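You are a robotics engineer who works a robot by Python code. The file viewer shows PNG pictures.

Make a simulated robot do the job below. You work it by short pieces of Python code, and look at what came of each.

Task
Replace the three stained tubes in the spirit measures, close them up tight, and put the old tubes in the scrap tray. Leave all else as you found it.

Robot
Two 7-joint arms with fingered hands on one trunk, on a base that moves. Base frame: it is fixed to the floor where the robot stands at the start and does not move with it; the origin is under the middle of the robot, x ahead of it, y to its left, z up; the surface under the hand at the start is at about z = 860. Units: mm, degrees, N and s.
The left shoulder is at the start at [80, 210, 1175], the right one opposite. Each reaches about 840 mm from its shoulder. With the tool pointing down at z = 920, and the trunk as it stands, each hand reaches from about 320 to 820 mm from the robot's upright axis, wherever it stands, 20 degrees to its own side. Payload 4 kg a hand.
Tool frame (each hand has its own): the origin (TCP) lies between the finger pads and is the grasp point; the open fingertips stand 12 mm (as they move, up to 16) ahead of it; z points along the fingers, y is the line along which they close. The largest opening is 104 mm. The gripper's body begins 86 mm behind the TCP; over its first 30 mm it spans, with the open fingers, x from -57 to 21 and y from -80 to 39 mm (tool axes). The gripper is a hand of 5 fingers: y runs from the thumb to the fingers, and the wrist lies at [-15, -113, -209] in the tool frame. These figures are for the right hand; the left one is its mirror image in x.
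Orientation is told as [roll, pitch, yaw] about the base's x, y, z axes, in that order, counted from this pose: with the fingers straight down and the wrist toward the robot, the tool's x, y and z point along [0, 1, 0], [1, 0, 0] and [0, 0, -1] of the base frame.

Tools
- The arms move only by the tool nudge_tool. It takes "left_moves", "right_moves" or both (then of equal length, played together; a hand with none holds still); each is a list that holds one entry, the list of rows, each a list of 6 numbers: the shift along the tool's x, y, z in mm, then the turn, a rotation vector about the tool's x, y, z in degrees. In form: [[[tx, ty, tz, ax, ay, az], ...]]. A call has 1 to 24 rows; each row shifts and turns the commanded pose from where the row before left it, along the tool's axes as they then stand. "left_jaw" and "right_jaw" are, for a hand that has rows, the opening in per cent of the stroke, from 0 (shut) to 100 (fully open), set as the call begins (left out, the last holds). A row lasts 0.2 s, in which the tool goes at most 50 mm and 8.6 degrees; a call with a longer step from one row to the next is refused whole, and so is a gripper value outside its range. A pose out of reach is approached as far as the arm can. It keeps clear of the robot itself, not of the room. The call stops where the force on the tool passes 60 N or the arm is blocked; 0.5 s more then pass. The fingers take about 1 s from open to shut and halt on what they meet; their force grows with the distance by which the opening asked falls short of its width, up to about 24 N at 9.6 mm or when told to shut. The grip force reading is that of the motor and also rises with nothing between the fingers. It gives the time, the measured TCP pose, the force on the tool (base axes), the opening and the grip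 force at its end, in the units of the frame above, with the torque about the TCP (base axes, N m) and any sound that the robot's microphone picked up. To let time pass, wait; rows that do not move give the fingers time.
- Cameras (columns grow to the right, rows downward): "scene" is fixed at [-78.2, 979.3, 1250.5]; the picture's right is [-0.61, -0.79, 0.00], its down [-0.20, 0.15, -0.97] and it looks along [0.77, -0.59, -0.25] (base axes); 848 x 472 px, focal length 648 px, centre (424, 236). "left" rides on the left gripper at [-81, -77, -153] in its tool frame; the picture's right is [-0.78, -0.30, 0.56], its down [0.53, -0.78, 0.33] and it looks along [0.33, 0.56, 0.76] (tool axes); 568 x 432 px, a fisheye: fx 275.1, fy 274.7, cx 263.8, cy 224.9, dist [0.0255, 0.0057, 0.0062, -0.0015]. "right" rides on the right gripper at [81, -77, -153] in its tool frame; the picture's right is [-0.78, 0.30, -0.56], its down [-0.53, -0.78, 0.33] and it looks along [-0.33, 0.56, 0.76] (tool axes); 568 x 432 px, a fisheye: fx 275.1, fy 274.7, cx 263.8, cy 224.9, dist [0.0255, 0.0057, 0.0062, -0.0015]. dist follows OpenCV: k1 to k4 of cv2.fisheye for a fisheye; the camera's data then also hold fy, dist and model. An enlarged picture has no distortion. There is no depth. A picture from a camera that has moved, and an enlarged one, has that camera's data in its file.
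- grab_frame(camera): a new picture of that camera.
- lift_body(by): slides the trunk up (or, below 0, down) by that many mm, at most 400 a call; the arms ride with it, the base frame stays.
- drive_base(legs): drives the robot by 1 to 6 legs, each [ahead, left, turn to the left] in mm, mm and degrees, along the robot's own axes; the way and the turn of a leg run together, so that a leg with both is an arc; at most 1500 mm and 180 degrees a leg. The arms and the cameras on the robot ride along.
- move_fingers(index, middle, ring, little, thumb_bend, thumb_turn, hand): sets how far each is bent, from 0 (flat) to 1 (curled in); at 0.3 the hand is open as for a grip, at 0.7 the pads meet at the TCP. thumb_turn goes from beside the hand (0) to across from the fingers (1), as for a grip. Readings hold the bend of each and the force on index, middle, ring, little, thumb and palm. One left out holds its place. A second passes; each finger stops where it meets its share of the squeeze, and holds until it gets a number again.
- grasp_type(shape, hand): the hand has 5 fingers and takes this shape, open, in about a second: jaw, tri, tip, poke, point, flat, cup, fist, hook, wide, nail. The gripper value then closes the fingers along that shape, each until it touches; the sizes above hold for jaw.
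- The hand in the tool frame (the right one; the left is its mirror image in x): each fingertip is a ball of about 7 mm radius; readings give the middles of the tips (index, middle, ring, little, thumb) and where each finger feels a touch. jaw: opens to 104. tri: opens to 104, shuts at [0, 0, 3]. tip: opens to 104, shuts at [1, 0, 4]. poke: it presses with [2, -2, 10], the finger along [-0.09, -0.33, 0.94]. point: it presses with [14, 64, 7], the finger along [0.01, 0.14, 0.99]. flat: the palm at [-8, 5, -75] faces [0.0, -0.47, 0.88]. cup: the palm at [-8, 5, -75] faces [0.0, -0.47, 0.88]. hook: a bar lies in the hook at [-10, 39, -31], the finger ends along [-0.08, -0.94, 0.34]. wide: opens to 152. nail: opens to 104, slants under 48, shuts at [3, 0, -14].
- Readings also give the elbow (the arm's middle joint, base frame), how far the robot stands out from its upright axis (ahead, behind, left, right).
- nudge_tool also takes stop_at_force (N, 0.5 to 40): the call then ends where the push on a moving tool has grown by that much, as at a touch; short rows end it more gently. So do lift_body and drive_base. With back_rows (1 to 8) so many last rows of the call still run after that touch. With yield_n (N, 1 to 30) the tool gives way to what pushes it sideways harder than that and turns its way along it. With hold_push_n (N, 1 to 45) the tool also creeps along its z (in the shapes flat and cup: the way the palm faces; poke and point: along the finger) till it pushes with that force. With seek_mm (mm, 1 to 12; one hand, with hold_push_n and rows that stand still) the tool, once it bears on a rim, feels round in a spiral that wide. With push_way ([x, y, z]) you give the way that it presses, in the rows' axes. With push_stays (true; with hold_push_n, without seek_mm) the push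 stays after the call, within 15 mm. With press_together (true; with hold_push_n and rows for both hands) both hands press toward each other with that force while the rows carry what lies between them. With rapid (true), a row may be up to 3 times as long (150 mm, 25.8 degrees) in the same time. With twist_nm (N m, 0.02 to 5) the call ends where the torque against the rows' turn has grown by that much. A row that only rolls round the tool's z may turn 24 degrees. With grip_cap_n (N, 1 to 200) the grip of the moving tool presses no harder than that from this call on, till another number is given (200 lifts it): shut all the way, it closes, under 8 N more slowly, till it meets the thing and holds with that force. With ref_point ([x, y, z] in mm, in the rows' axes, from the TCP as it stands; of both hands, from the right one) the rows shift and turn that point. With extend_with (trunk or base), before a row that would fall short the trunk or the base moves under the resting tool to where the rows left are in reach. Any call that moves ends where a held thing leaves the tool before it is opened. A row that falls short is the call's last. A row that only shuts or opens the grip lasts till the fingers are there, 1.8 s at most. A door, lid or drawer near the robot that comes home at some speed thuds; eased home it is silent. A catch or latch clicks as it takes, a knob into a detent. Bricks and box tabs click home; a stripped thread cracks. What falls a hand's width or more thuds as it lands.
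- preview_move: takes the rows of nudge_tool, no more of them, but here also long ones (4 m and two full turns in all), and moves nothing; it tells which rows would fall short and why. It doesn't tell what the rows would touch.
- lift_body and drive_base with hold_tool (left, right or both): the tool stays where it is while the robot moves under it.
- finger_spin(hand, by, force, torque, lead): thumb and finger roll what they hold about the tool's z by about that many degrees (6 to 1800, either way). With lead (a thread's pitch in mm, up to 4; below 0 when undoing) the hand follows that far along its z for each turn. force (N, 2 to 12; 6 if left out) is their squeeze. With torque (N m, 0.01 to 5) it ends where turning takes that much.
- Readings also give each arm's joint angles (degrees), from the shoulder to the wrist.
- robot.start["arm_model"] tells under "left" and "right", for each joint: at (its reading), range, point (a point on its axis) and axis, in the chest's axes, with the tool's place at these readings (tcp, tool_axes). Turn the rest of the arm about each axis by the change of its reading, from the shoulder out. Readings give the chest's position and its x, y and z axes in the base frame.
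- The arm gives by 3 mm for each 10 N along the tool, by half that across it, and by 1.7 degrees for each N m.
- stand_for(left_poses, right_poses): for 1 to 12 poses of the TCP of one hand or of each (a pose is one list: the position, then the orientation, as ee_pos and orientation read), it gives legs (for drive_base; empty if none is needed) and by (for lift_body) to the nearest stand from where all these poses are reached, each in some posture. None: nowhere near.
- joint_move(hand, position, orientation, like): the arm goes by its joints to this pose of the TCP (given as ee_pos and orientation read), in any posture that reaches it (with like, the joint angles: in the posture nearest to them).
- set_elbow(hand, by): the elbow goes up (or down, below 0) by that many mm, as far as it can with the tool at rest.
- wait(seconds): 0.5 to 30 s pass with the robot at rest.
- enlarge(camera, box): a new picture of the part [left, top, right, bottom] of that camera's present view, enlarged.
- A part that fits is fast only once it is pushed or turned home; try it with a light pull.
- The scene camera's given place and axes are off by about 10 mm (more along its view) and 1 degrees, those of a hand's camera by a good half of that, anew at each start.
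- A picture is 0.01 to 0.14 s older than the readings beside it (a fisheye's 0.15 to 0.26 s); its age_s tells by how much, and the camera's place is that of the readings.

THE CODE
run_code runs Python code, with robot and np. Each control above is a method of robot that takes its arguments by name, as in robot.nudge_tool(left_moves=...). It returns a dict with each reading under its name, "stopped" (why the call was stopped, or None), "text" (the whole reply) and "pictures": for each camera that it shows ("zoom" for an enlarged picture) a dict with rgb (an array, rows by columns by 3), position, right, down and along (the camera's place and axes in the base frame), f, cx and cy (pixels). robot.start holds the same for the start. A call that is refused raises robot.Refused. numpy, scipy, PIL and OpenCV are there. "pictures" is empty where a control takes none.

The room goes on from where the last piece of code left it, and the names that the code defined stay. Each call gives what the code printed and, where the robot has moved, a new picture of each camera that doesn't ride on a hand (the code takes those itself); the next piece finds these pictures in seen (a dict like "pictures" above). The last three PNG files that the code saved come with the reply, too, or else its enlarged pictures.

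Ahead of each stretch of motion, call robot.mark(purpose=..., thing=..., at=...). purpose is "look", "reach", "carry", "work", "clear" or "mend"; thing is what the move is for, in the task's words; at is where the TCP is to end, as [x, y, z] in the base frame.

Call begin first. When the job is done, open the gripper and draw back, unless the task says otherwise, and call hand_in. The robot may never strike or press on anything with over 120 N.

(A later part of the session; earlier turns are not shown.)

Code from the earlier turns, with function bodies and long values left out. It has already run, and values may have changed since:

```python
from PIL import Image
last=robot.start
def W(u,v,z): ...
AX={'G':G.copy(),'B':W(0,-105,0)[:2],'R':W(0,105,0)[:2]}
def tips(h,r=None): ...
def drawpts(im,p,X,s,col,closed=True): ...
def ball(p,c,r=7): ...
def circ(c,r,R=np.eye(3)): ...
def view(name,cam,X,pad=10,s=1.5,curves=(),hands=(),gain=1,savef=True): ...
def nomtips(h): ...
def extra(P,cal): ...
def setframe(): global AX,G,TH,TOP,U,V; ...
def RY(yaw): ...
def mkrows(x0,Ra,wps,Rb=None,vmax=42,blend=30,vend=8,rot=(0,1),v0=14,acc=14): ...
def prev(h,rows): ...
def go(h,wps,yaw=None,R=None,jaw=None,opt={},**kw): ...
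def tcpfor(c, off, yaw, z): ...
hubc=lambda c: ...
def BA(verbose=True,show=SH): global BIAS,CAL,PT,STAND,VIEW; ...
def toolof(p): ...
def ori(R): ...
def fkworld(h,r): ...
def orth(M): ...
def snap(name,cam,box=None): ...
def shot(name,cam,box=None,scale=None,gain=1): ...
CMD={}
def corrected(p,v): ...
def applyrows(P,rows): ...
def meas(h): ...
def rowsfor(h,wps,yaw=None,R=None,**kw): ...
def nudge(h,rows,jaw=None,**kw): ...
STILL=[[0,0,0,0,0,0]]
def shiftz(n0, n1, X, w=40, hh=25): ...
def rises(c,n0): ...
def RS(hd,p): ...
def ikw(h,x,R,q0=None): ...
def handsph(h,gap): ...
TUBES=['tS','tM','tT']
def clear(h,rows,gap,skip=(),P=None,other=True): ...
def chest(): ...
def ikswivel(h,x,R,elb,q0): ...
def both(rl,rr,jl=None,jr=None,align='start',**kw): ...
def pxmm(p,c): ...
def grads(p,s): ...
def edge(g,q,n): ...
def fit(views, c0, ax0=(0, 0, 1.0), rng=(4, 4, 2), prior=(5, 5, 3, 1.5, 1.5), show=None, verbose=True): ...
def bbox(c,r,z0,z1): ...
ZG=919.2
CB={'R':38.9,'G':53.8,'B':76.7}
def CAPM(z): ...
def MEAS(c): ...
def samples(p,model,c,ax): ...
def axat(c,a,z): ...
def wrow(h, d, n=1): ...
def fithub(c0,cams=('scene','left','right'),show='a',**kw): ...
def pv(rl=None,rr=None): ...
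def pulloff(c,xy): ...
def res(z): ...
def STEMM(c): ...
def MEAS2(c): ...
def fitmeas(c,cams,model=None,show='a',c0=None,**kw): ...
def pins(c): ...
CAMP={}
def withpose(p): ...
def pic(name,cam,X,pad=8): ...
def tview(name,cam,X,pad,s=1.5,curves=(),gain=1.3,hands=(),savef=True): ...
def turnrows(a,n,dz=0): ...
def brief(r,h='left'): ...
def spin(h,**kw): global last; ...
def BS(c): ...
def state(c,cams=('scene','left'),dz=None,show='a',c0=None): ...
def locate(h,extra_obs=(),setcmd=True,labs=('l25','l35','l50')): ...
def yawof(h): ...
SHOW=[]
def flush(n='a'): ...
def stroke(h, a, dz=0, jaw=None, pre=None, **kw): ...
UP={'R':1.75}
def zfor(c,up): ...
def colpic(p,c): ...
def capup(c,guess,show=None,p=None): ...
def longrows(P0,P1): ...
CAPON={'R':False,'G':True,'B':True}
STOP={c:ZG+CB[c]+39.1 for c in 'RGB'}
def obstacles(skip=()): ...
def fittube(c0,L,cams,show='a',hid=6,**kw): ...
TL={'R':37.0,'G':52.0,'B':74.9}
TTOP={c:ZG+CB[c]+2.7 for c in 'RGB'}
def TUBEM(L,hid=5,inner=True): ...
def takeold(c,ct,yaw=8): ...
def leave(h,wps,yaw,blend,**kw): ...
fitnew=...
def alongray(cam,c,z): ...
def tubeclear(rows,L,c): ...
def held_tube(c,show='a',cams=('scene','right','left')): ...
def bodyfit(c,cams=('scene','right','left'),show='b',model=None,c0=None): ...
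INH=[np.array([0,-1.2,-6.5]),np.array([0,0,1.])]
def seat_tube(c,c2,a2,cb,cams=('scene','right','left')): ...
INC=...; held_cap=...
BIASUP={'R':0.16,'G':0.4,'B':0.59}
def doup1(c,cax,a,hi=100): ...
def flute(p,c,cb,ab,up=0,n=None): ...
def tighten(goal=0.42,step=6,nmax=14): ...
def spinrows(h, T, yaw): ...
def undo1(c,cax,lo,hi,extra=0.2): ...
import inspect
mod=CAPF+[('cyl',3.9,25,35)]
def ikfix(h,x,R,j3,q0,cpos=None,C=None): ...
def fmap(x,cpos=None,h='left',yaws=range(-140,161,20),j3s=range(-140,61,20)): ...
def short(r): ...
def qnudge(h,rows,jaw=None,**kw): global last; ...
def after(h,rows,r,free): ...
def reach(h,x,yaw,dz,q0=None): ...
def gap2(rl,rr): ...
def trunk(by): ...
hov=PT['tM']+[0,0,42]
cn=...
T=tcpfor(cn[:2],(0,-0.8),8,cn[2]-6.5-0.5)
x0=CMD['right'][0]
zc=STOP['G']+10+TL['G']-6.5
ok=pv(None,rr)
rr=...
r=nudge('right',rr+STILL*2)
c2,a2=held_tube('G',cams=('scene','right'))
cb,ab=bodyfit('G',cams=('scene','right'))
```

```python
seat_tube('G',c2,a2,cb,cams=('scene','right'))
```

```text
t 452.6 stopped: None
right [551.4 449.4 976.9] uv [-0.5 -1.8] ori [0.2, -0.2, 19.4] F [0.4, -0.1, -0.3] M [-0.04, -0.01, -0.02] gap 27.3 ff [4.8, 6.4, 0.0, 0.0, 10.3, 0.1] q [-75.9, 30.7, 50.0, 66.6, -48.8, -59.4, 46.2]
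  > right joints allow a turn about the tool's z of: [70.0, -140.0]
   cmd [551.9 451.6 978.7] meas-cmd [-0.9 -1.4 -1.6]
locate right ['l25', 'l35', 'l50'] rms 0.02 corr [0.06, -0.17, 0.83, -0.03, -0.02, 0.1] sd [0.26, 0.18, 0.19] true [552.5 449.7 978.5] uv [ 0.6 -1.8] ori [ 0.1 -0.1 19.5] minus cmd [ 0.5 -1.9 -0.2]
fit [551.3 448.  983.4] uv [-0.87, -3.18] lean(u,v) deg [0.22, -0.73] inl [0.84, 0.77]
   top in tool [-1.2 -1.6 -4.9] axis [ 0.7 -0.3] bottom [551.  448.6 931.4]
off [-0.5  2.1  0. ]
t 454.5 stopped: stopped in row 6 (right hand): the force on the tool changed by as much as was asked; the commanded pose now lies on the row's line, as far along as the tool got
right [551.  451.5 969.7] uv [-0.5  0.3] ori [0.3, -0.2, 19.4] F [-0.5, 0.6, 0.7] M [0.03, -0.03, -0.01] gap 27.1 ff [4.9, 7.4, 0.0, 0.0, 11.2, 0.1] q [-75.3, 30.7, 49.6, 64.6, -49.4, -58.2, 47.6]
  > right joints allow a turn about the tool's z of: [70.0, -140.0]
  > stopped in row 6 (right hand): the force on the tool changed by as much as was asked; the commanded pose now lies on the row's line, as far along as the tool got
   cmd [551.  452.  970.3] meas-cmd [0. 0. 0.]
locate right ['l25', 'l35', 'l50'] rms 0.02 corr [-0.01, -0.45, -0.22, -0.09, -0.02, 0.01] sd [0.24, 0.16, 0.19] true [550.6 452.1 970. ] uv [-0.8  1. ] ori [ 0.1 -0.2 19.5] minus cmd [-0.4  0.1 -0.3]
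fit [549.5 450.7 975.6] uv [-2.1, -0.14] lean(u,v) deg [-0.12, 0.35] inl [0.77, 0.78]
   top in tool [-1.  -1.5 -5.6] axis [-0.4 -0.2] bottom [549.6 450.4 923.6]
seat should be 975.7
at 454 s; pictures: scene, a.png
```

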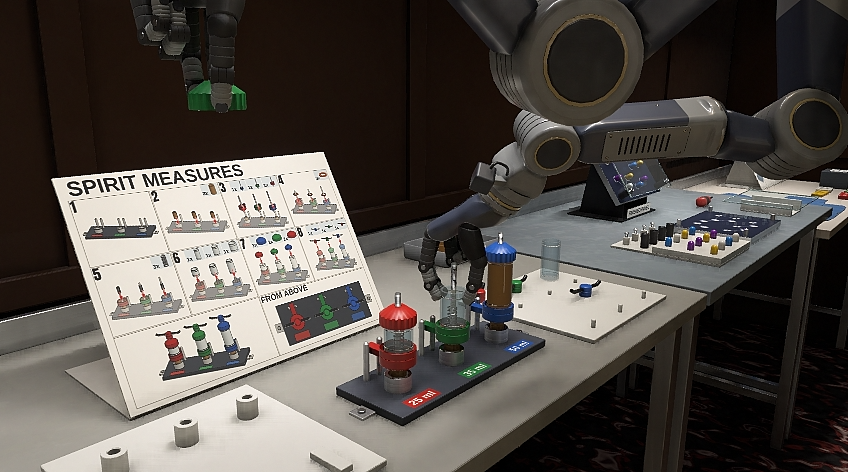

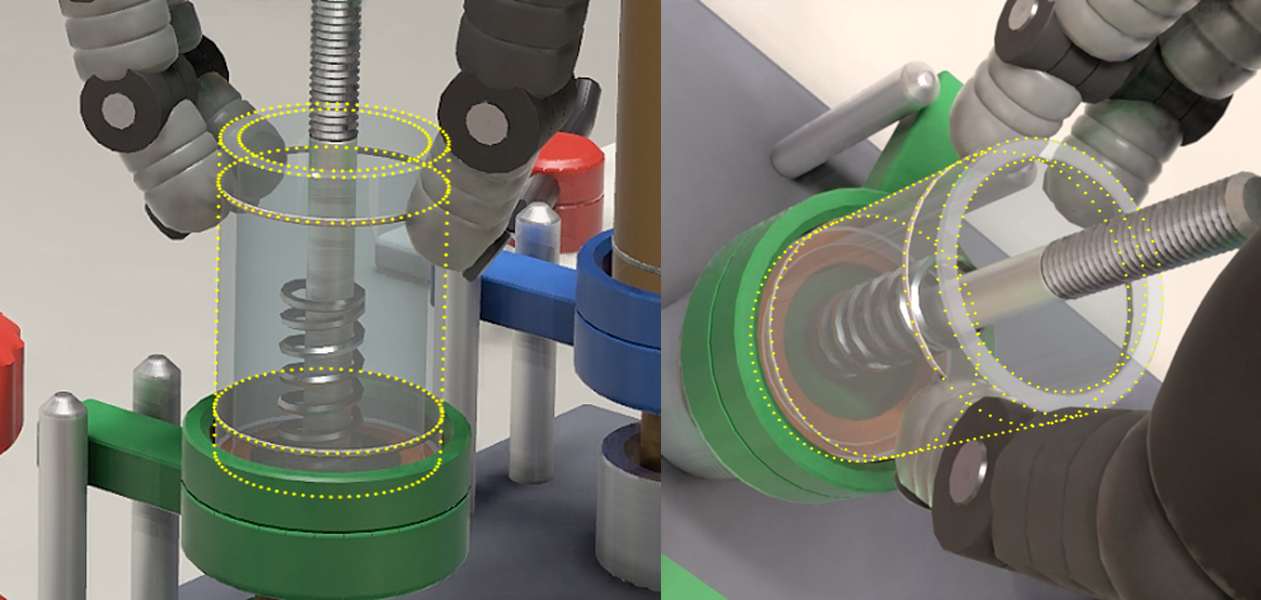

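```python
x0=CMD['right'][0]
rr0=STILL+wrow('right',[0,0,3]);P0=applyrows(CMD['right'],rr0)
rr=rr0+mkrows(P0[0],P0[1],[x0+[0,0,100],W(20,-130,1125),W(50,-400,1130)],RY(8),blend=[30,60],v0=12,vmax=46)
INC[0]=np.array([-.5,-1,10.]);INC[1]=np.array([0,0,1.])
T=tcpfor(cb[:2],INC[0][:2],10,STOP['G']+6+10)
rl=rowsfor('left',[W(-5,70,1110),T+[0,0,25],T],10,blend=[70,20],vmax=44,vend=6)
print(len(rr),len(rl))
n=24;rl2=STILL*(n-2-len(rl))+rl+STILL*2;rr2=rr+STILL*(n-len(rr))
gap2(rl2,rr2);clear('right',rr,50,skip='G',other=False);clear('left',rl,45,skip='G',other=False);ok=pv(rl2,rr2)
```

```text
17 13
hands gap [252, 251, 248, 241, 232, 231, 257, 288, 324, 349, 361, 359, 356, 350, 334, 309, 275, 238, 210, 196, 198, 199, 199, 199]
clear {'Gpin': 35, 'B': 38}
clear {}
   preview: every row is in reach
at 454 s; pictures: scene
```

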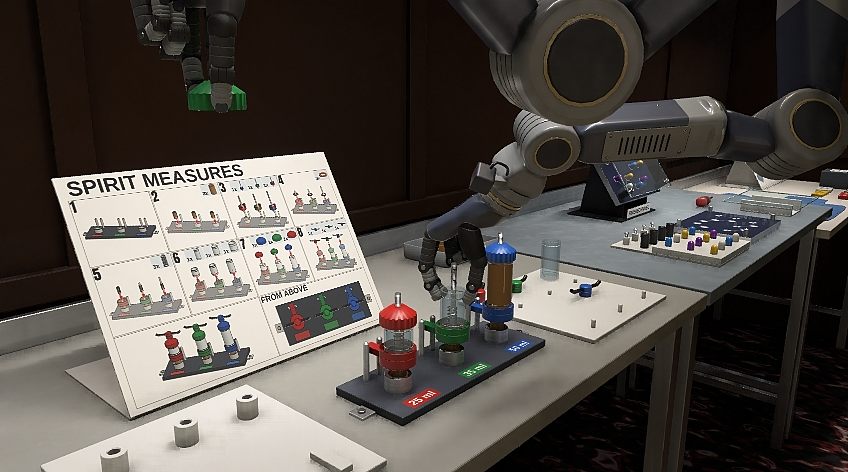

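```python
n=21;rl2=STILL*(n-2-len(rl))+rl+STILL*2;rr2=rr+STILL*(n-len(rr));gap2(rl2,rr2)
robot.mark(purpose='carry',thing='green cap, back onto its stem (right hand draws back)',at=[*cb[:2],zfor('G',3.75)])
r=both(rl2,rr2,jr=50)
locate('left');c2,a2=held_cap()
cb,ab=bodyfit('G',cams=('scene','left'))
print('stem top',cb+ab*(STOP['G']-ZG),'cap bore top',c2+a2*23)
```

```text
hands gap [252, 251, 248, 241, 232, 231, 243, 244, 236, 231, 228, 226, 225, 222, 213, 203, 196, 198, 199, 199, 199]
t 460.4 stopped: None
left [ 552.2  450.2 1026.7] uv [ 0.5 -1.2] ori [-0.2, 0.0, 21.4] F [-0.5, 0.0, 0.2] M [-0.01, -0.01, 0.01] gap 36.2 ff [6.7, 4.8, 0.0, 0.1, 9.8, 0.1] q [-9.1, 7.0, -10.9, 97.0, -8.1, -68.0, 15.7]
right [ 682.7   67.9 1128.6] uv [  51.4 -401.9] ori [0.1, 0.0, 19.5] F [0.0, -0.1, -0.7] M [-0.02, 0.01, -0.02] gap 51.7 ff [0.1, 0.1, 0.0, 0.0, 0.0, 0.0] q [-36.1, 18.7, 69.9, 118.2, 0.5, -92.0, -30.7]
  > left joints allow a turn about the tool's z of: [200.0, -170.0]
  > right joints allow a turn about the tool's z of: [220.0, -40.0]
   cmd [ 551.2  451.5 1028.1] meas-cmd [-0.3 -0.  -1.1]
   cmd [ 680.9   69.5 1130. ] meas-cmd [ 1.7 -1.3 -1. ]
locate left ['l35', 'l50'] rms 0.02 corr [-1.5, 0.82, -0.82, -0.02, -0.02, 0.01] sd [0.39, 0.38, 0.3] true [ 552.   451.2 1026.9] uv [ 0.5 -0.2] ori [-0.1  0.1 21.4] minus cmd [ 0.8 -0.3 -1.2]
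fit [ 552.4  449.1 1016.1] uv [0.47, -2.3] lean(u,v) deg [1.16, -0.92] inl [0.69, 0.93]
   cap bottom in tool [-2.1 -0.3 10.8] axis [ 1.2 -0.9]
fit [550.2 450.3 919.3] uv [-1.46, -0.67] lean(u,v) deg [0.09, 0.33] inl [0.88, 0.81]
stem top [ 550.2  450.9 1012.2] cap bore top [ 553.   448.8 1039.1]
at 460 s; pictures: scene, a.png, b.png
```

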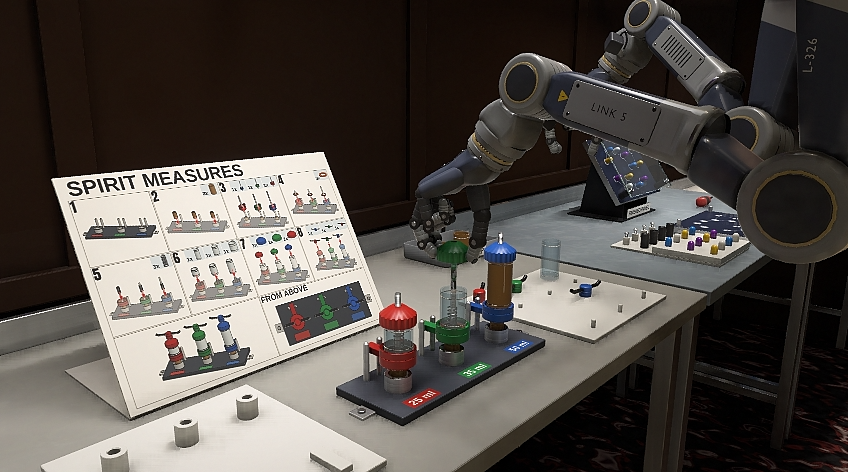

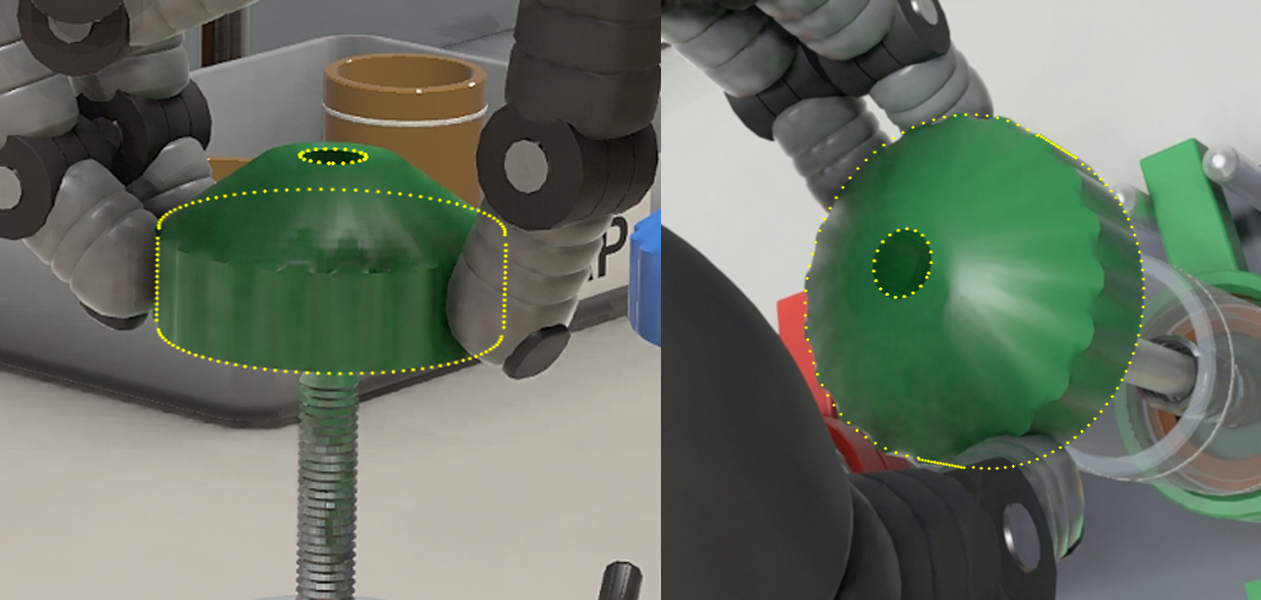

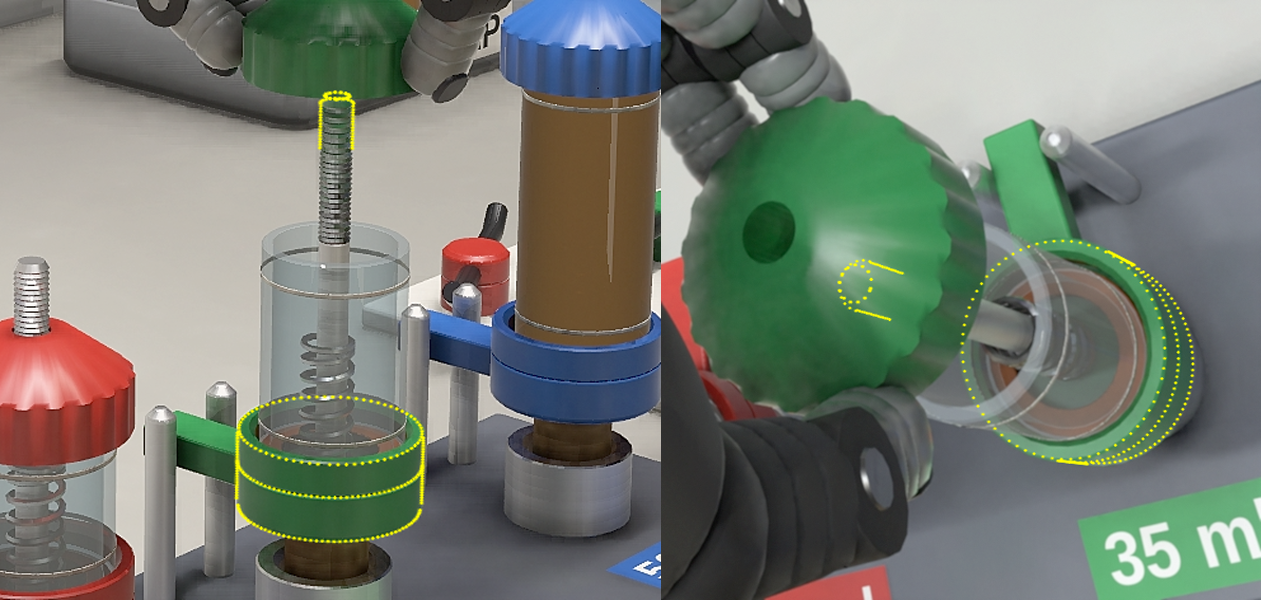

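```python
st=cb+ab*(STOP['G']-ZG)+[.3,0,0];d=np.r_[(st-(c2+a2*10))[:2],0];print(d)
tot=c2[2]-(ZG+CB['G']+3.75)+1.5
r=nudge('left',wrow('left',d+[0,0,-2])+wrow('left',[0,0,-(tot-2)],9),stop_at_force=3)
print(capup('G',4,True));flush()
```

```text
[-2.1  1.9  0. ]
t 462.8 stopped: None
left [549.2 453.4 986.6] uv [-1.8  2.6] ori [-0.2, 0.0, 21.4] F [0.2, -0.5, 0.1] M [0.0, -0.05, -0.02] gap 36.4 ff [7.6, 4.7, 0.0, 0.1, 9.4, 0.1] q [-8.7, 4.6, -10.5, 91.5, -8.7, -60.0, 16.1]
  > left joints allow a turn about the tool's z of: [190.0, -160.0]
   cmd [549.9 453.1 986. ] meas-cmd [-1.8  1.5  0.7]
   cap up 3.62 body lift -0.7
(np.float64(3.616107177805887), np.float64(-0.7000210219762266))
at 463 s; pictures: scene, a.png
```

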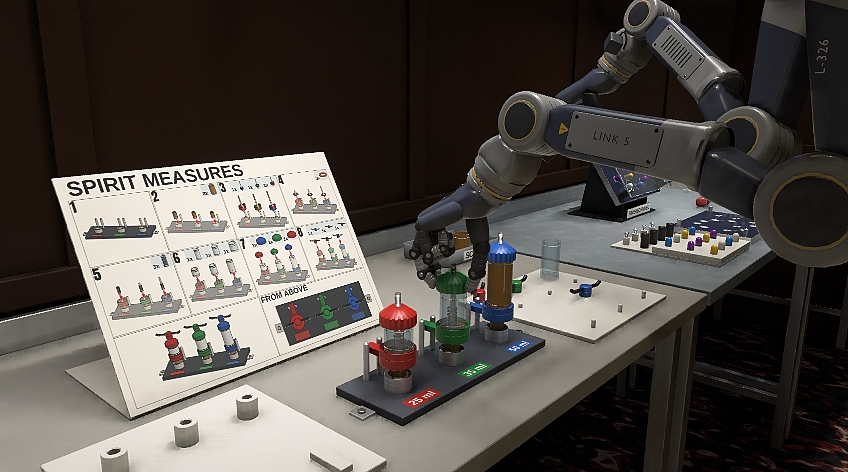

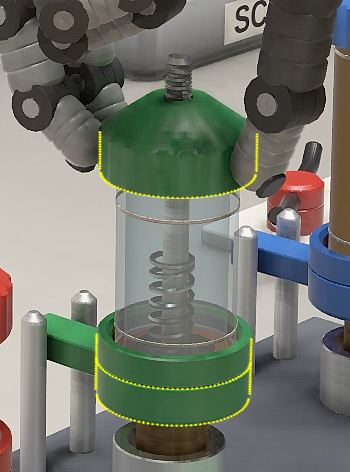

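```python
print(yawof('left'))
pv(turnrows(140,6)+turnrows(-248,2)+turnrows(248,2)+turnrows(-248,2)+turnrows(248,2))
robot.mark(purpose='work',thing='green cap, screw down',at=[*cb[:2],zfor('G',0)])
UP['G']=3.75
a=yawof('left')+130
r=stroke('left',-a,-a/360*1.25-0.5,pre=wrow('left',[0.6,-0.6,-0.3]),twist_nm=0.15);TURN=a
UP['G']-=a/360*1.25
print(r['left_joint angles'],r['left_elbow']);print(UP['G'],capup('G',UP['G'],True))
CAX=np.array([551.0,451.0])
for k in range(1):
    doup1('G',CAX,248,hi=118);TURN+=248;print(meas('left')[0],last['left_fingertips'],last['left_elbow'])
flush()
```

```text
9.773502011876928
   preview: every row is in reach
   yaw -118.0 Mz 0.07 F [0.1, -0.4, 2.0] gap 36.2 ff [8.3, 5.9, 0.0, 0.0, 13.1, 0.0]  []
[-0.6, 47.2, -22.0, 34.9, 44.2, -105.0, -130.3] [322.1, 482.6, 1228.9]
   cap up 2.79 body lift -1.22
3.2646753402365385 (np.float64(2.7856128574978385), np.float64(-1.2225034670557307))
   yaw 129.8 Mz -0.01 F [-0.4, -0.4, -0.2] gap 54.2 ff [0.0, 0.0, 0.1, 0.0, 0.0, 0.0]  []
   yaw -118.2 Mz 0.01 F [1.3, -0.2, 1.6] gap 36.7 ff [8.0, 5.4, 0.0, 0.0, 14.1, 0.0]  []
   cap up 2.2 body lift -0.99
   expected 2.4 seen 1.8 t 471.3 [-0.8, 47.0, -22.5, 35.4, 44.4, -104.7, -129.8]
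[549.9 450.4 986.6] [[-9.1, 25.5, 3.8], [8.4, 22.5, 3.3], [25.3, -4.9, -65.8], [37.2, -5.9, -70.7], [0.8, -28.2, 3.8]] [319.6, 478.5, 1226.9]
at 471 s; pictures: scene, a.png
```

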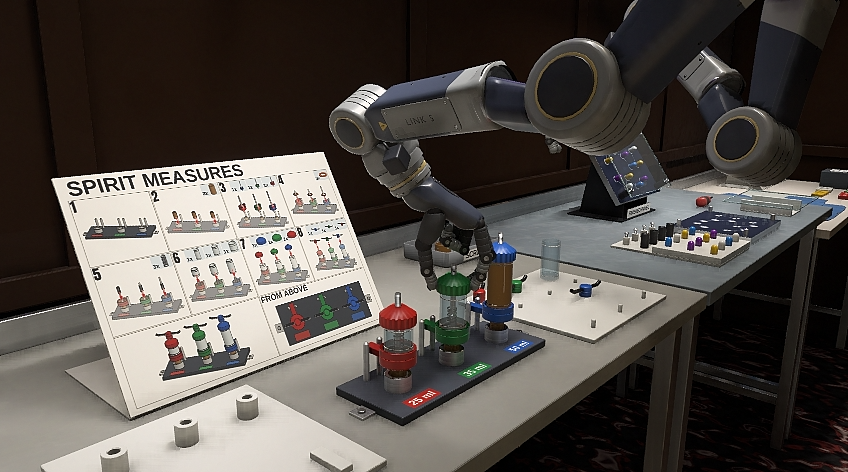

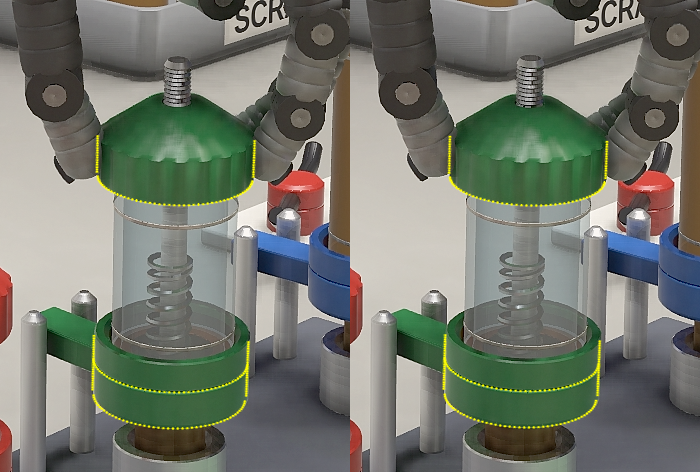

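```python
CAX=np.array([551.8,451.3])
for k in range(2):
    doup1('G',CAX,248,hi=118);TURN+=248;print(meas('left')[0],last['left_fingertips'],last['left_elbow'])
    if last['stopped']:break
flush();print(TURN)
```

```text
yaw 130.0 Mz 0.0 F [-0.4, 0.3, 0.3] gap 53.8 ff [0.0, 0.1, 0.1, 0.0, 0.1, 0.0]  []
   yaw -118.4 Mz 0.02 F [0.0, 0.6, -0.2] gap 35.6 ff [5.3, 7.1, 0.0, 0.0, 13.2, 0.1]  []
   cap up 2.36 body lift -0.44
   expected 1.54 seen 1.96 t 478.6 [-0.8, 47.2, -22.8, 35.0, 44.6, -104.6, -130.0]
[550.3 450.6 986.3] [[-8.7, 23.3, 3.5], [8.1, 26.0, 4.2], [25.1, -4.1, -66.3], [37.1, -5.5, -71.7], [-0.4, -27.1, 2.7]] [321.3, 480.2, 1229.0]
   yaw 130.2 Mz -0.01 F [-0.1, 0.8, 0.0] gap 54.2 ff [0.0, 0.1, 0.0, 0.0, 0.0, 0.0]  []
   yaw -118.3 Mz 0.05 F [0.2, 0.2, 3.7] gap 37.3 ff [6.4, 6.7, 0.0, 0.0, 13.2, 0.1]  []
   cap up 1.08 body lift -0.95
   expected 0.68 seen 0.68 t 486.1 [-1.0, 47.7, -22.8, 33.8, 44.6, -104.3, -130.4]
[550.4 452.8 984.9] [[-8.3, 25.0, 4.2], [7.9, 25.3, 3.1], [24.2, -4.1, -66.0], [36.6, -5.2, -71.2], [-0.3, -28.2, 2.9]] [326.4, 480.5, 1230.2]
883.7735020118769
at 486 s; pictures: scene, a.png
```

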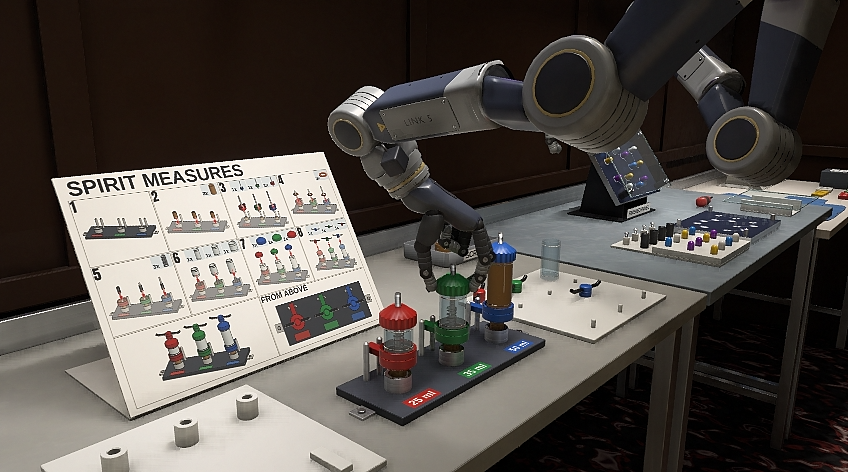

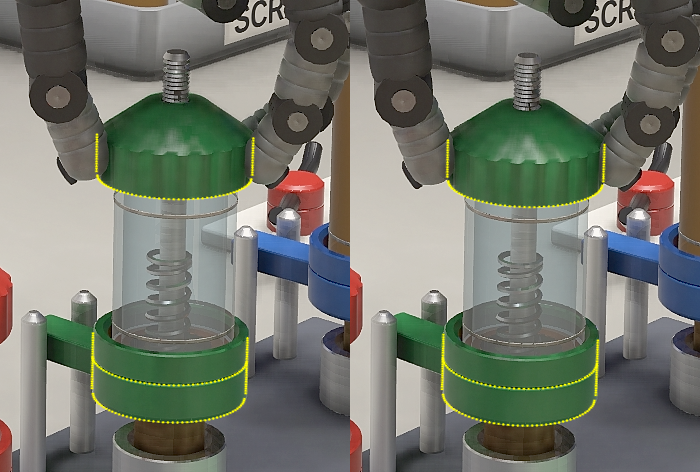

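```python
def recentre(c,up,show='b'):
    locate('left',setcmd=False)
    c0=np.r_[AX[c],ZG+CB[c]+up];X=bbox(c0,28,c0[2]-18,c0[2]+40)
    cc,ac=fit([(pic('c'+k,k,X),mod) for k in ('scene','left')],c0,show=show,rng=(4,4,2),prior=(6,6,2,2,2))
    xt,Rt=CAMP['left']['tool'];o=Rt.T@(cc-xt);print('cap in tool',o,'off axis',cc[:2]-AX[c]);return o,cc
d=np.r_[CAX,zfor('G',UP['G'])]-CMD['left'][0]
stroke('left',118-yawof('left'),d[2],jaw=52,pre=wrow('left',[d[0],d[1],0]))
o,cc=recentre('G',UP['G'])
```

```text
yaw 130.1 Mz 0.0 F [0.3, -0.3, 0.2] gap 53.5 ff [0.0, 0.1, 0.0, 0.1, 0.1, 0.1]  []
locate left no labels [550.1 452.1 984.4]
fit [550.  452.4 973.9] uv [-1.28, 1.43] lean(u,v) deg [0.41, 0.63] inl [0.58, 0.94]
cap in tool [-0.2  0.2 10.5] off axis [-1.6  1.1]
at 490 s; pictures: scene, b.png
```

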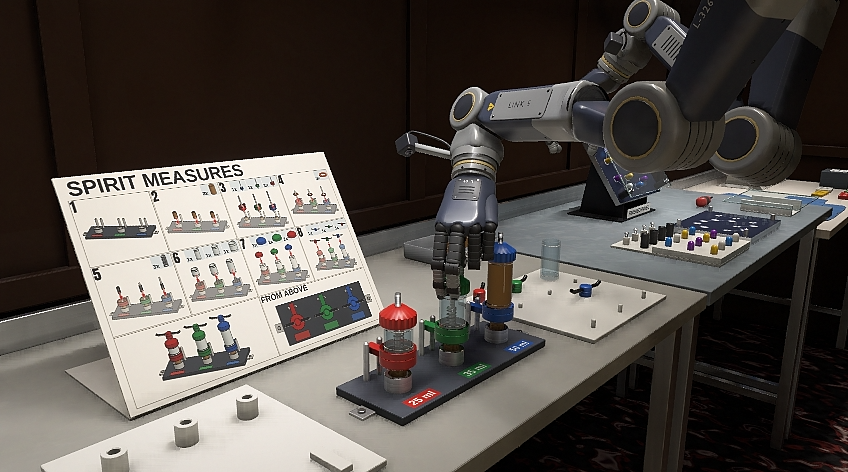

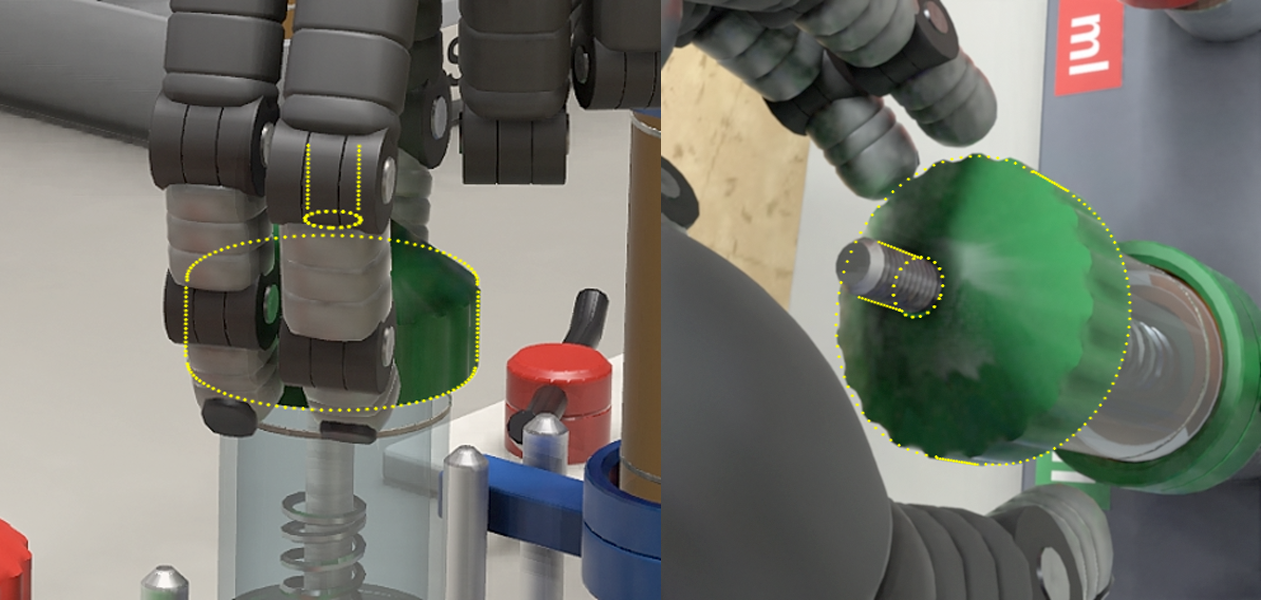

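```python
rows=STILL+[[0,0,.08,0,0,23]]*6+[[0,0,.05,0,0,15]]+[[0,0,.03,0,0,10]]*2+[[0,0,.02,0,0,6]]*8
r=qnudge('left',rows,jaw=0,grip_cap_n=14,twist_nm=0.12)
print(yawof('left'),'turned',TURN+118-yawof('left'),r['left_fingertips'])
print(capup('G',0.2,True));flush()
```

```text
yaw -73.0 Mz 0.13 F [0.6, 0.8, 0.0] gap 36.2 ff [6.7, 6.6, 0.1, 0.1, 12.0, 0.1] stopped in row 16 (left hand): the torque grew by the amount asked; the commanded pose is now the measured one []
-84.5967330856978 turned 1086.3702350975748 [[-8.5, 24.6, 3.7], [8.5, 24.0, 2.9], [24.2, -4.3, -66.0], [37.3, -5.5, -71.2], [-0.2, -27.3, 3.0]]
   cap up 0.01 body lift -0.9
(np.float64(0.013945125130888414), np.float64(-0.9025003031229062))
at 495 s; pictures: scene, a.png
```

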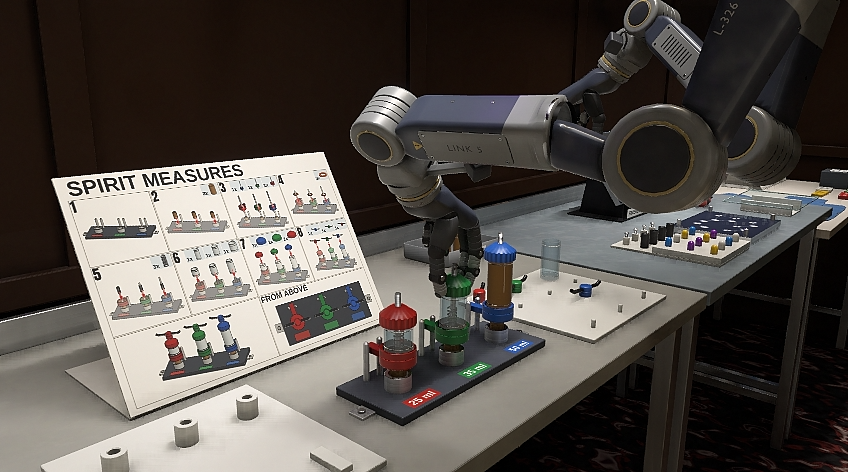

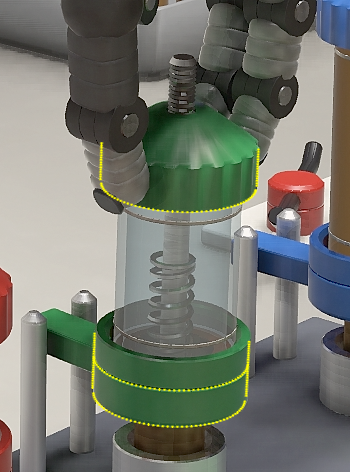

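```python
robot.mark(purpose='work',thing='green cap, tighten',at=CMD['left'][0].tolist())
r=qnudge('left',STILL+turnrows(3,1),jaw=0,grip_cap_n=200)
tighten(0.42)
print(yawof('left'));print(capup('G',0.,True));flush()
```

```text
yaw -75.5 Mz 0.2 F [-0.1, 0.2, 3.5] gap 33.0 ff [12.2, 12.4, 0.1, 0.1, 21.9, 0.0]  []
   yaw -81.6 Mz 0.04 F [1.5, -0.1, 2.0] gap 32.7 ff [12.1, 13.3, 0.1, 0.0, 23.3, 0.0]  []
      tips x [-8.5  8.8  2.4] y [ 24.6  22.5 -27.2]
   yaw -87.4 Mz 0.27 F [1.6, 0.1, 1.6] gap 32.7 ff [12.8, 12.6, 0.1, 0.1, 22.4, 0.1]  []
      tips x [-8.5  8.8 -1.2] y [ 24.6  22.5 -26.8]
   yaw -93.6 Mz 0.29 F [3.7, -0.2, 2.8] gap 32.7 ff [13.0, 12.9, 0.0, 0.0, 22.4, 0.1]  []
      tips x [-8.5  8.6 -1.2] y [ 24.6  21.6 -26.8]
   yaw -99.1 Mz 0.34 F [2.9, 0.2, 2.2] gap 32.5 ff [13.2, 13.1, 0.0, 0.0, 23.4, 0.0]  []
      tips x [-8.5  9.  -1.2] y [ 24.6  21.8 -26.8]
   yaw -105.0 Mz 0.53 F [3.6, 1.5, 0.6] gap 32.6 ff [14.0, 13.3, 0.0, 0.0, 25.6, 0.0]  []
      tips x [-8.5  9.  -1.5] y [ 24.6  21.4 -26.6]
-117.59709183679944
   cap up -0.52 body lift -1.48
(np.float64(-0.523188986379111), np.float64(-1.4756546817761773))
at 500 s; pictures: scene, a.png
```

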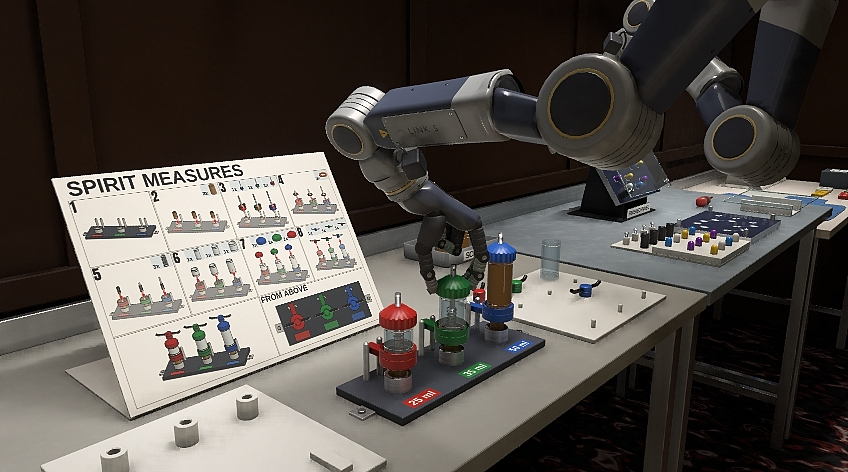

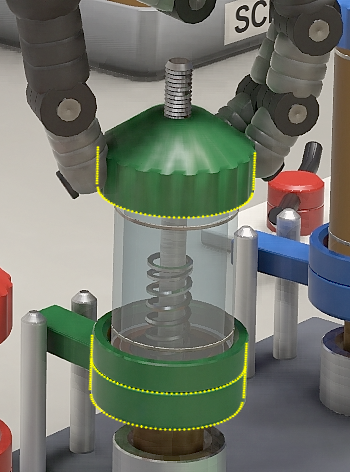

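```python
CAPON['G']=True;UP['G']=0
robot.mark(purpose='clear',thing='green cap',at=(CMD['left'][0]+[0,0,70]).tolist())
r=qnudge('left',turnrows(-10,2))
x0=CMD['left'][0];BAX=np.array([571.4,347.4])
hov=np.r_[BAX,zfor('B',0)+38]
rl=leave('left',[x0+[0,0,78],hov+[0,0,25],hov],-118,blend=[25,20])
print(len(rl));clear('left',rl,56,skip='G');ok=pv(rl)
```

```text
yaw -95.4 Mz 0.28 F [-0.7, 0.6, 3.1] gap 31.9 ff [12.8, 12.4, 0.0, 0.0, 23.0, 0.0]  []
12
clear {'R': 41, 'B': 21, 'Bstem': 21}
   preview: every row is in reach
at 501 s; pictures: scene
```

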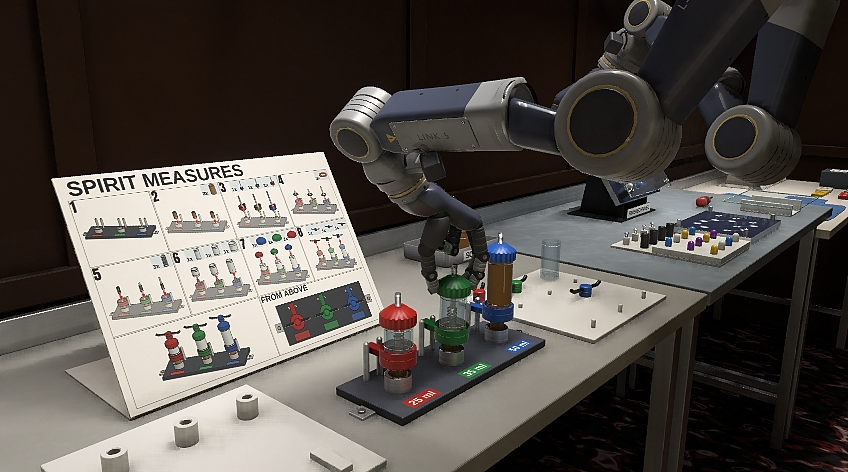

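```python
r=qnudge('left',turnrows(-7,1))
rl=leave('left',[x0+[0,0,78],hov+[0,0,25],hov],-118,blend=[25,20])
robot.mark(purpose='reach',thing='blue cap',at=[*BAX,zfor('B',0)])
r=nudge('left',rl,jaw=56)
locate('left')
o,cc=recentre('B',0,'a')
print(capup('G',0,True),capup('R',0,True),capup('B',0,True))
Image.fromarray(np.hstack(SHOW)).save('b.png');SHOW.clear()
```

```text
yaw -88.7 Mz 0.05 F [-0.4, -0.6, -0.3] gap 31.2 ff [12.6, 11.5, 0.0, 0.1, 21.8, 0.0]  []
t 504.8 stopped: None
left [ 571.9  345.2 1044.6] uv [  -1.3 -108. ] ori [-0.1, 0.4, -106.4] F [0.5, 0.7, 0.1] M [0.01, -0.01, -0.01] gap 57.7 ff [0.1, 0.0, 0.0, 0.0, 0.0, 0.1] q [-8.7, 42.8, -21.3, 53.4, 50.2, -103.5, -101.7]
  > left joints allow a turn about the tool's z of: [80.0, -280.0]
   cmd [ 571.4  347.4 1044.2] meas-cmd [-0.6 -1.1  0.5]
locate left ['l25', 'l35', 'l50'] rms 0.04 corr [-3.58, 2.07, -0.16, -0.23, 0.0, 0.11] sd [0.42, 0.32, 0.26] true [ 569.7  346.6 1043.2] uv [  -3.2 -106.2] ori [  -0.     0.  -106.2] minus cmd [-1.7 -0.8 -1. ]
locate left ['l25', 'l35', 'l50'] rms 0.04 corr [-3.63, 2.06, -0.15, -0.23, -0.01, 0.11] sd [0.42, 0.32, 0.26] true [ 569.7  346.6 1043.2] uv [  -3.2 -106.1] ori [  -0.     0.  -106.2] minus cmd [-0. -0.  0.]
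fit [571.3 347.1 996.1] uv [-1.57, -106.0] lean(u,v) deg [0.06, 0.59] inl [0.71, 0.93]
cap in tool [ 1.4 -0.9 47.1] off axis [-1.3 -1.6]
   cap up 0.31 body lift -0.38
   cap up 0.1 body lift -0.5
   cap up 0.25 body lift -0.11
(np.float64(0.3066104983407314), np.float64(-0.37875432890166394)) (np.float64(0.09648444454362703), np.float64(-0.5040592932651862)) (np.float64(0.24919508806583224), np.float64(-0.11250570395168324))
at 505 s; pictures: scene, a.png, b.png
```

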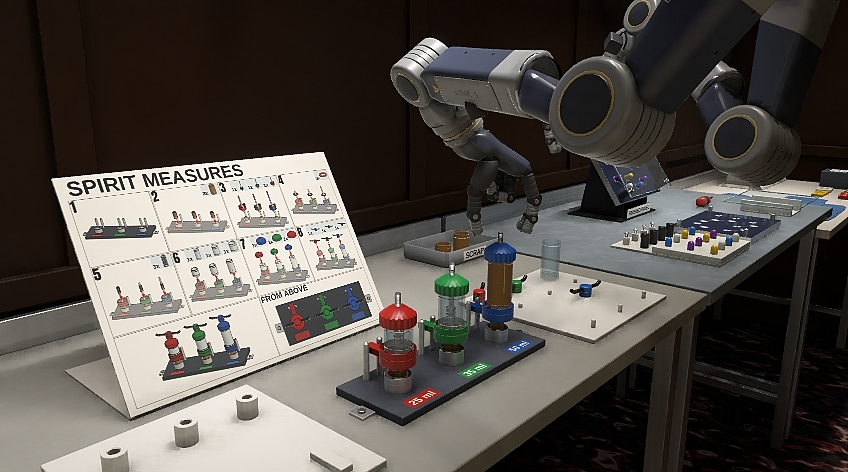

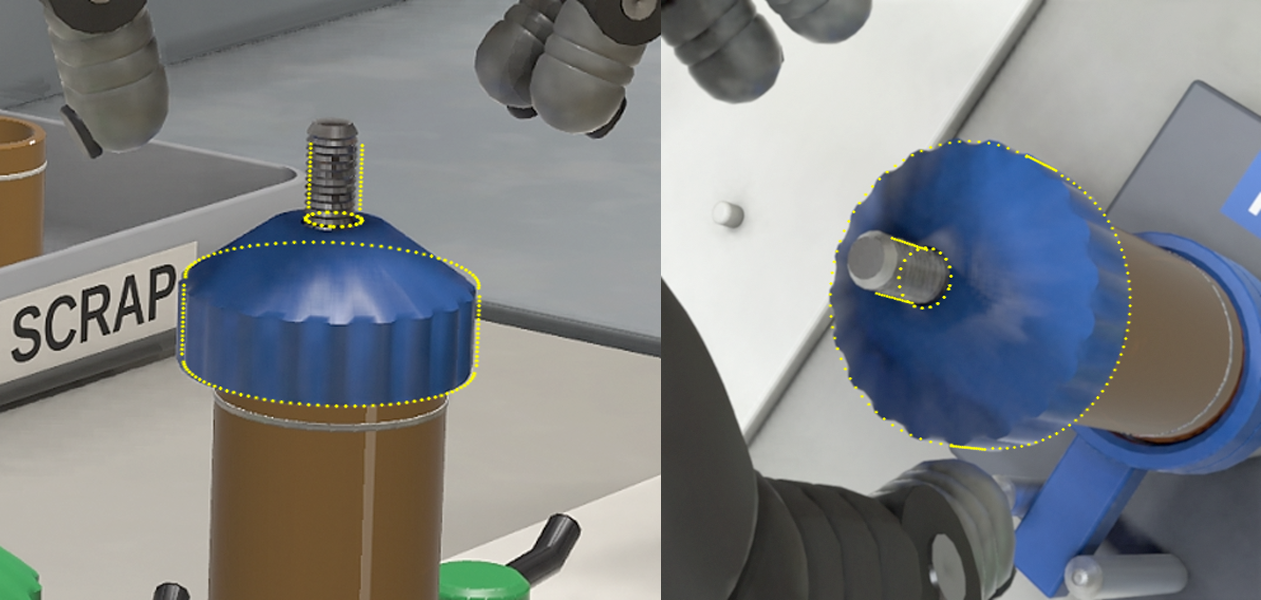

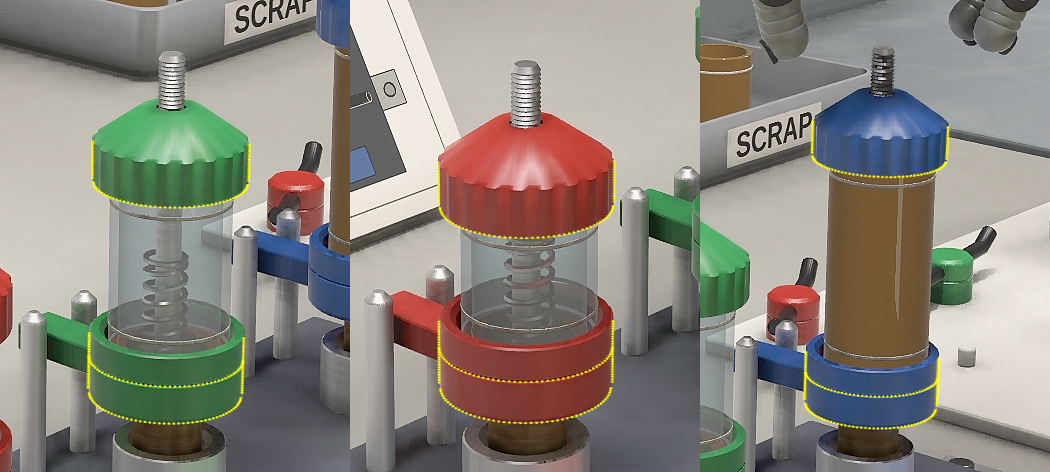

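```python
BAX=cc[:2].copy();UP['B']=0;BIASUP['B']=0.4
T=tcpfor(BAX,(0,-0.6),-118,zfor('B',0))
r=go('left',[T+[0,0,18],T],-118,blend=10,v0=8,acc=7,vmax=20,vend=6)
robot.mark(purpose='work',thing='blue cap, unscrew',at=T.tolist())
r=qnudge('left',STILL*2,jaw=0,grip_cap_n=200);print(r['left_fingertips'])
r=qnudge('left',turnrows(-30,6),twist_nm=0.7);print(r['left_fingertips'])
print(capup('B',0.1,True));flush()
```

```text
t 506.0 stopped: None
left [ 574.5  345.2 1006.8] uv [   1.2 -108.5] ori [-0.1, 0.3, -106.4] F [-0.3, -0.7, -0.3] M [0.0, -0.03, 0.02] gap 57.7 ff [0.0, 0.1, 0.1, 0.0, 0.1, 0.0] q [-9.6, 42.6, -21.7, 46.5, 49.5, -98.2, -106.2]
  > left joints allow a turn about the tool's z of: [70.0, -270.0]
   cmd [ 571.1  346.5 1006.2] meas-cmd [1.1 0.2 0.1]
   yaw -106.3 Mz 0.04 F [-0.4, -1.1, -0.4] gap 34.5 ff [11.0, 11.1, 0.0, 0.0, 22.7, 0.0]  []
[[-9.1, 24.8, 3.4], [8.9, 24.5, 3.5], [25.0, -6.1, -63.1], [36.6, -6.2, -68.3], [-0.8, -27.6, 2.9]]
   yaw -76.6 Mz -0.03 F [0.1, 0.0, -0.1] gap 33.1 ff [13.2, 11.7, 0.0, 0.0, 22.6, 0.1]  []
[[-8.8, 24.6, 3.5], [8.4, 23.1, 2.9], [25.5, -6.3, -64.4], [37.3, -4.1, -70.8], [-3.5, -28.3, 3.0]]
   cap up -0.15 body lift 0.21
(np.float64(-0.15330280778023564), np.float64(0.2089150533827251))
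at 510 s; pictures: scene, a.png
```

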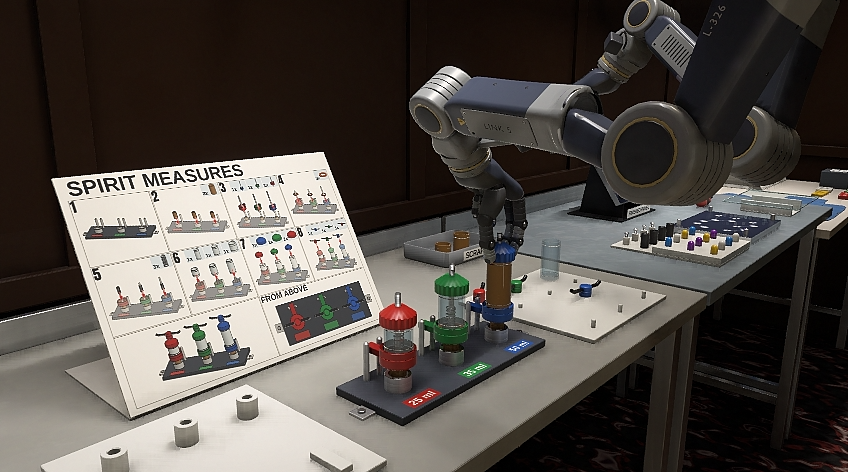

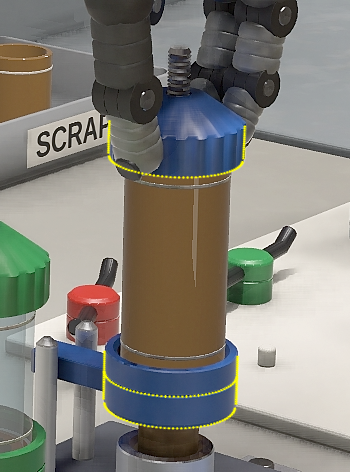

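```python
a=112-yawof('left')
ok=pv(turnrows(-a,2)+turnrows(242,2)+turnrows(-242,2)+turnrows(242,2)+turnrows(-242,2)+turnrows(242,2)+turnrows(-242,2))
rl=turnrows(-a,10);gap2(rl,STILL*10);clear('left',rl+turnrows(242,12),54,skip='B')
if ok:
    r=stroke('left',a,a/360*1.25+0.2,jaw=0,pre=[[0,0,0,0,0,-8]],grip_cap_n=14) if False else stroke('left',a,a/360*1.25+0.2,jaw=0,grip_cap_n=14)
    TURN=a+30-12;UP['B']=TURN/360*1.25
    print(r['left_joint angles'],r['left_elbow'],meas('left')[0],r['left_fingertips']);print(UP['B'],capup('B',UP['B'],True))
    undo1('B',BAX,-130,112);TURN+=242;print(meas('left')[0],last['left_fingertips'],last['left_joint angles'])
    flush()
```

```text
Traceback (most recent call last):
  File "code132", line 2, in <module>
    ok=pv(turnrows(-a,2)+turnrows(242,2)+turnrows(-242,2)+turnrows(242,2)+turnrows(-242,2)+turnrows(242,2)+turnrows(-242,2))
  File "code44", line 7, in pv
    t=robot.preview_move(**a)['text'];print('   preview:',' | '.join(l[:170] for l in t.split('\n') if 'fingertips' not in l));return 'every row' in t
      ~~~~~~~~~~~~~~~~~~^^^^^
Refused: row 13 goes too far
at 510 s; pictures: scene
```

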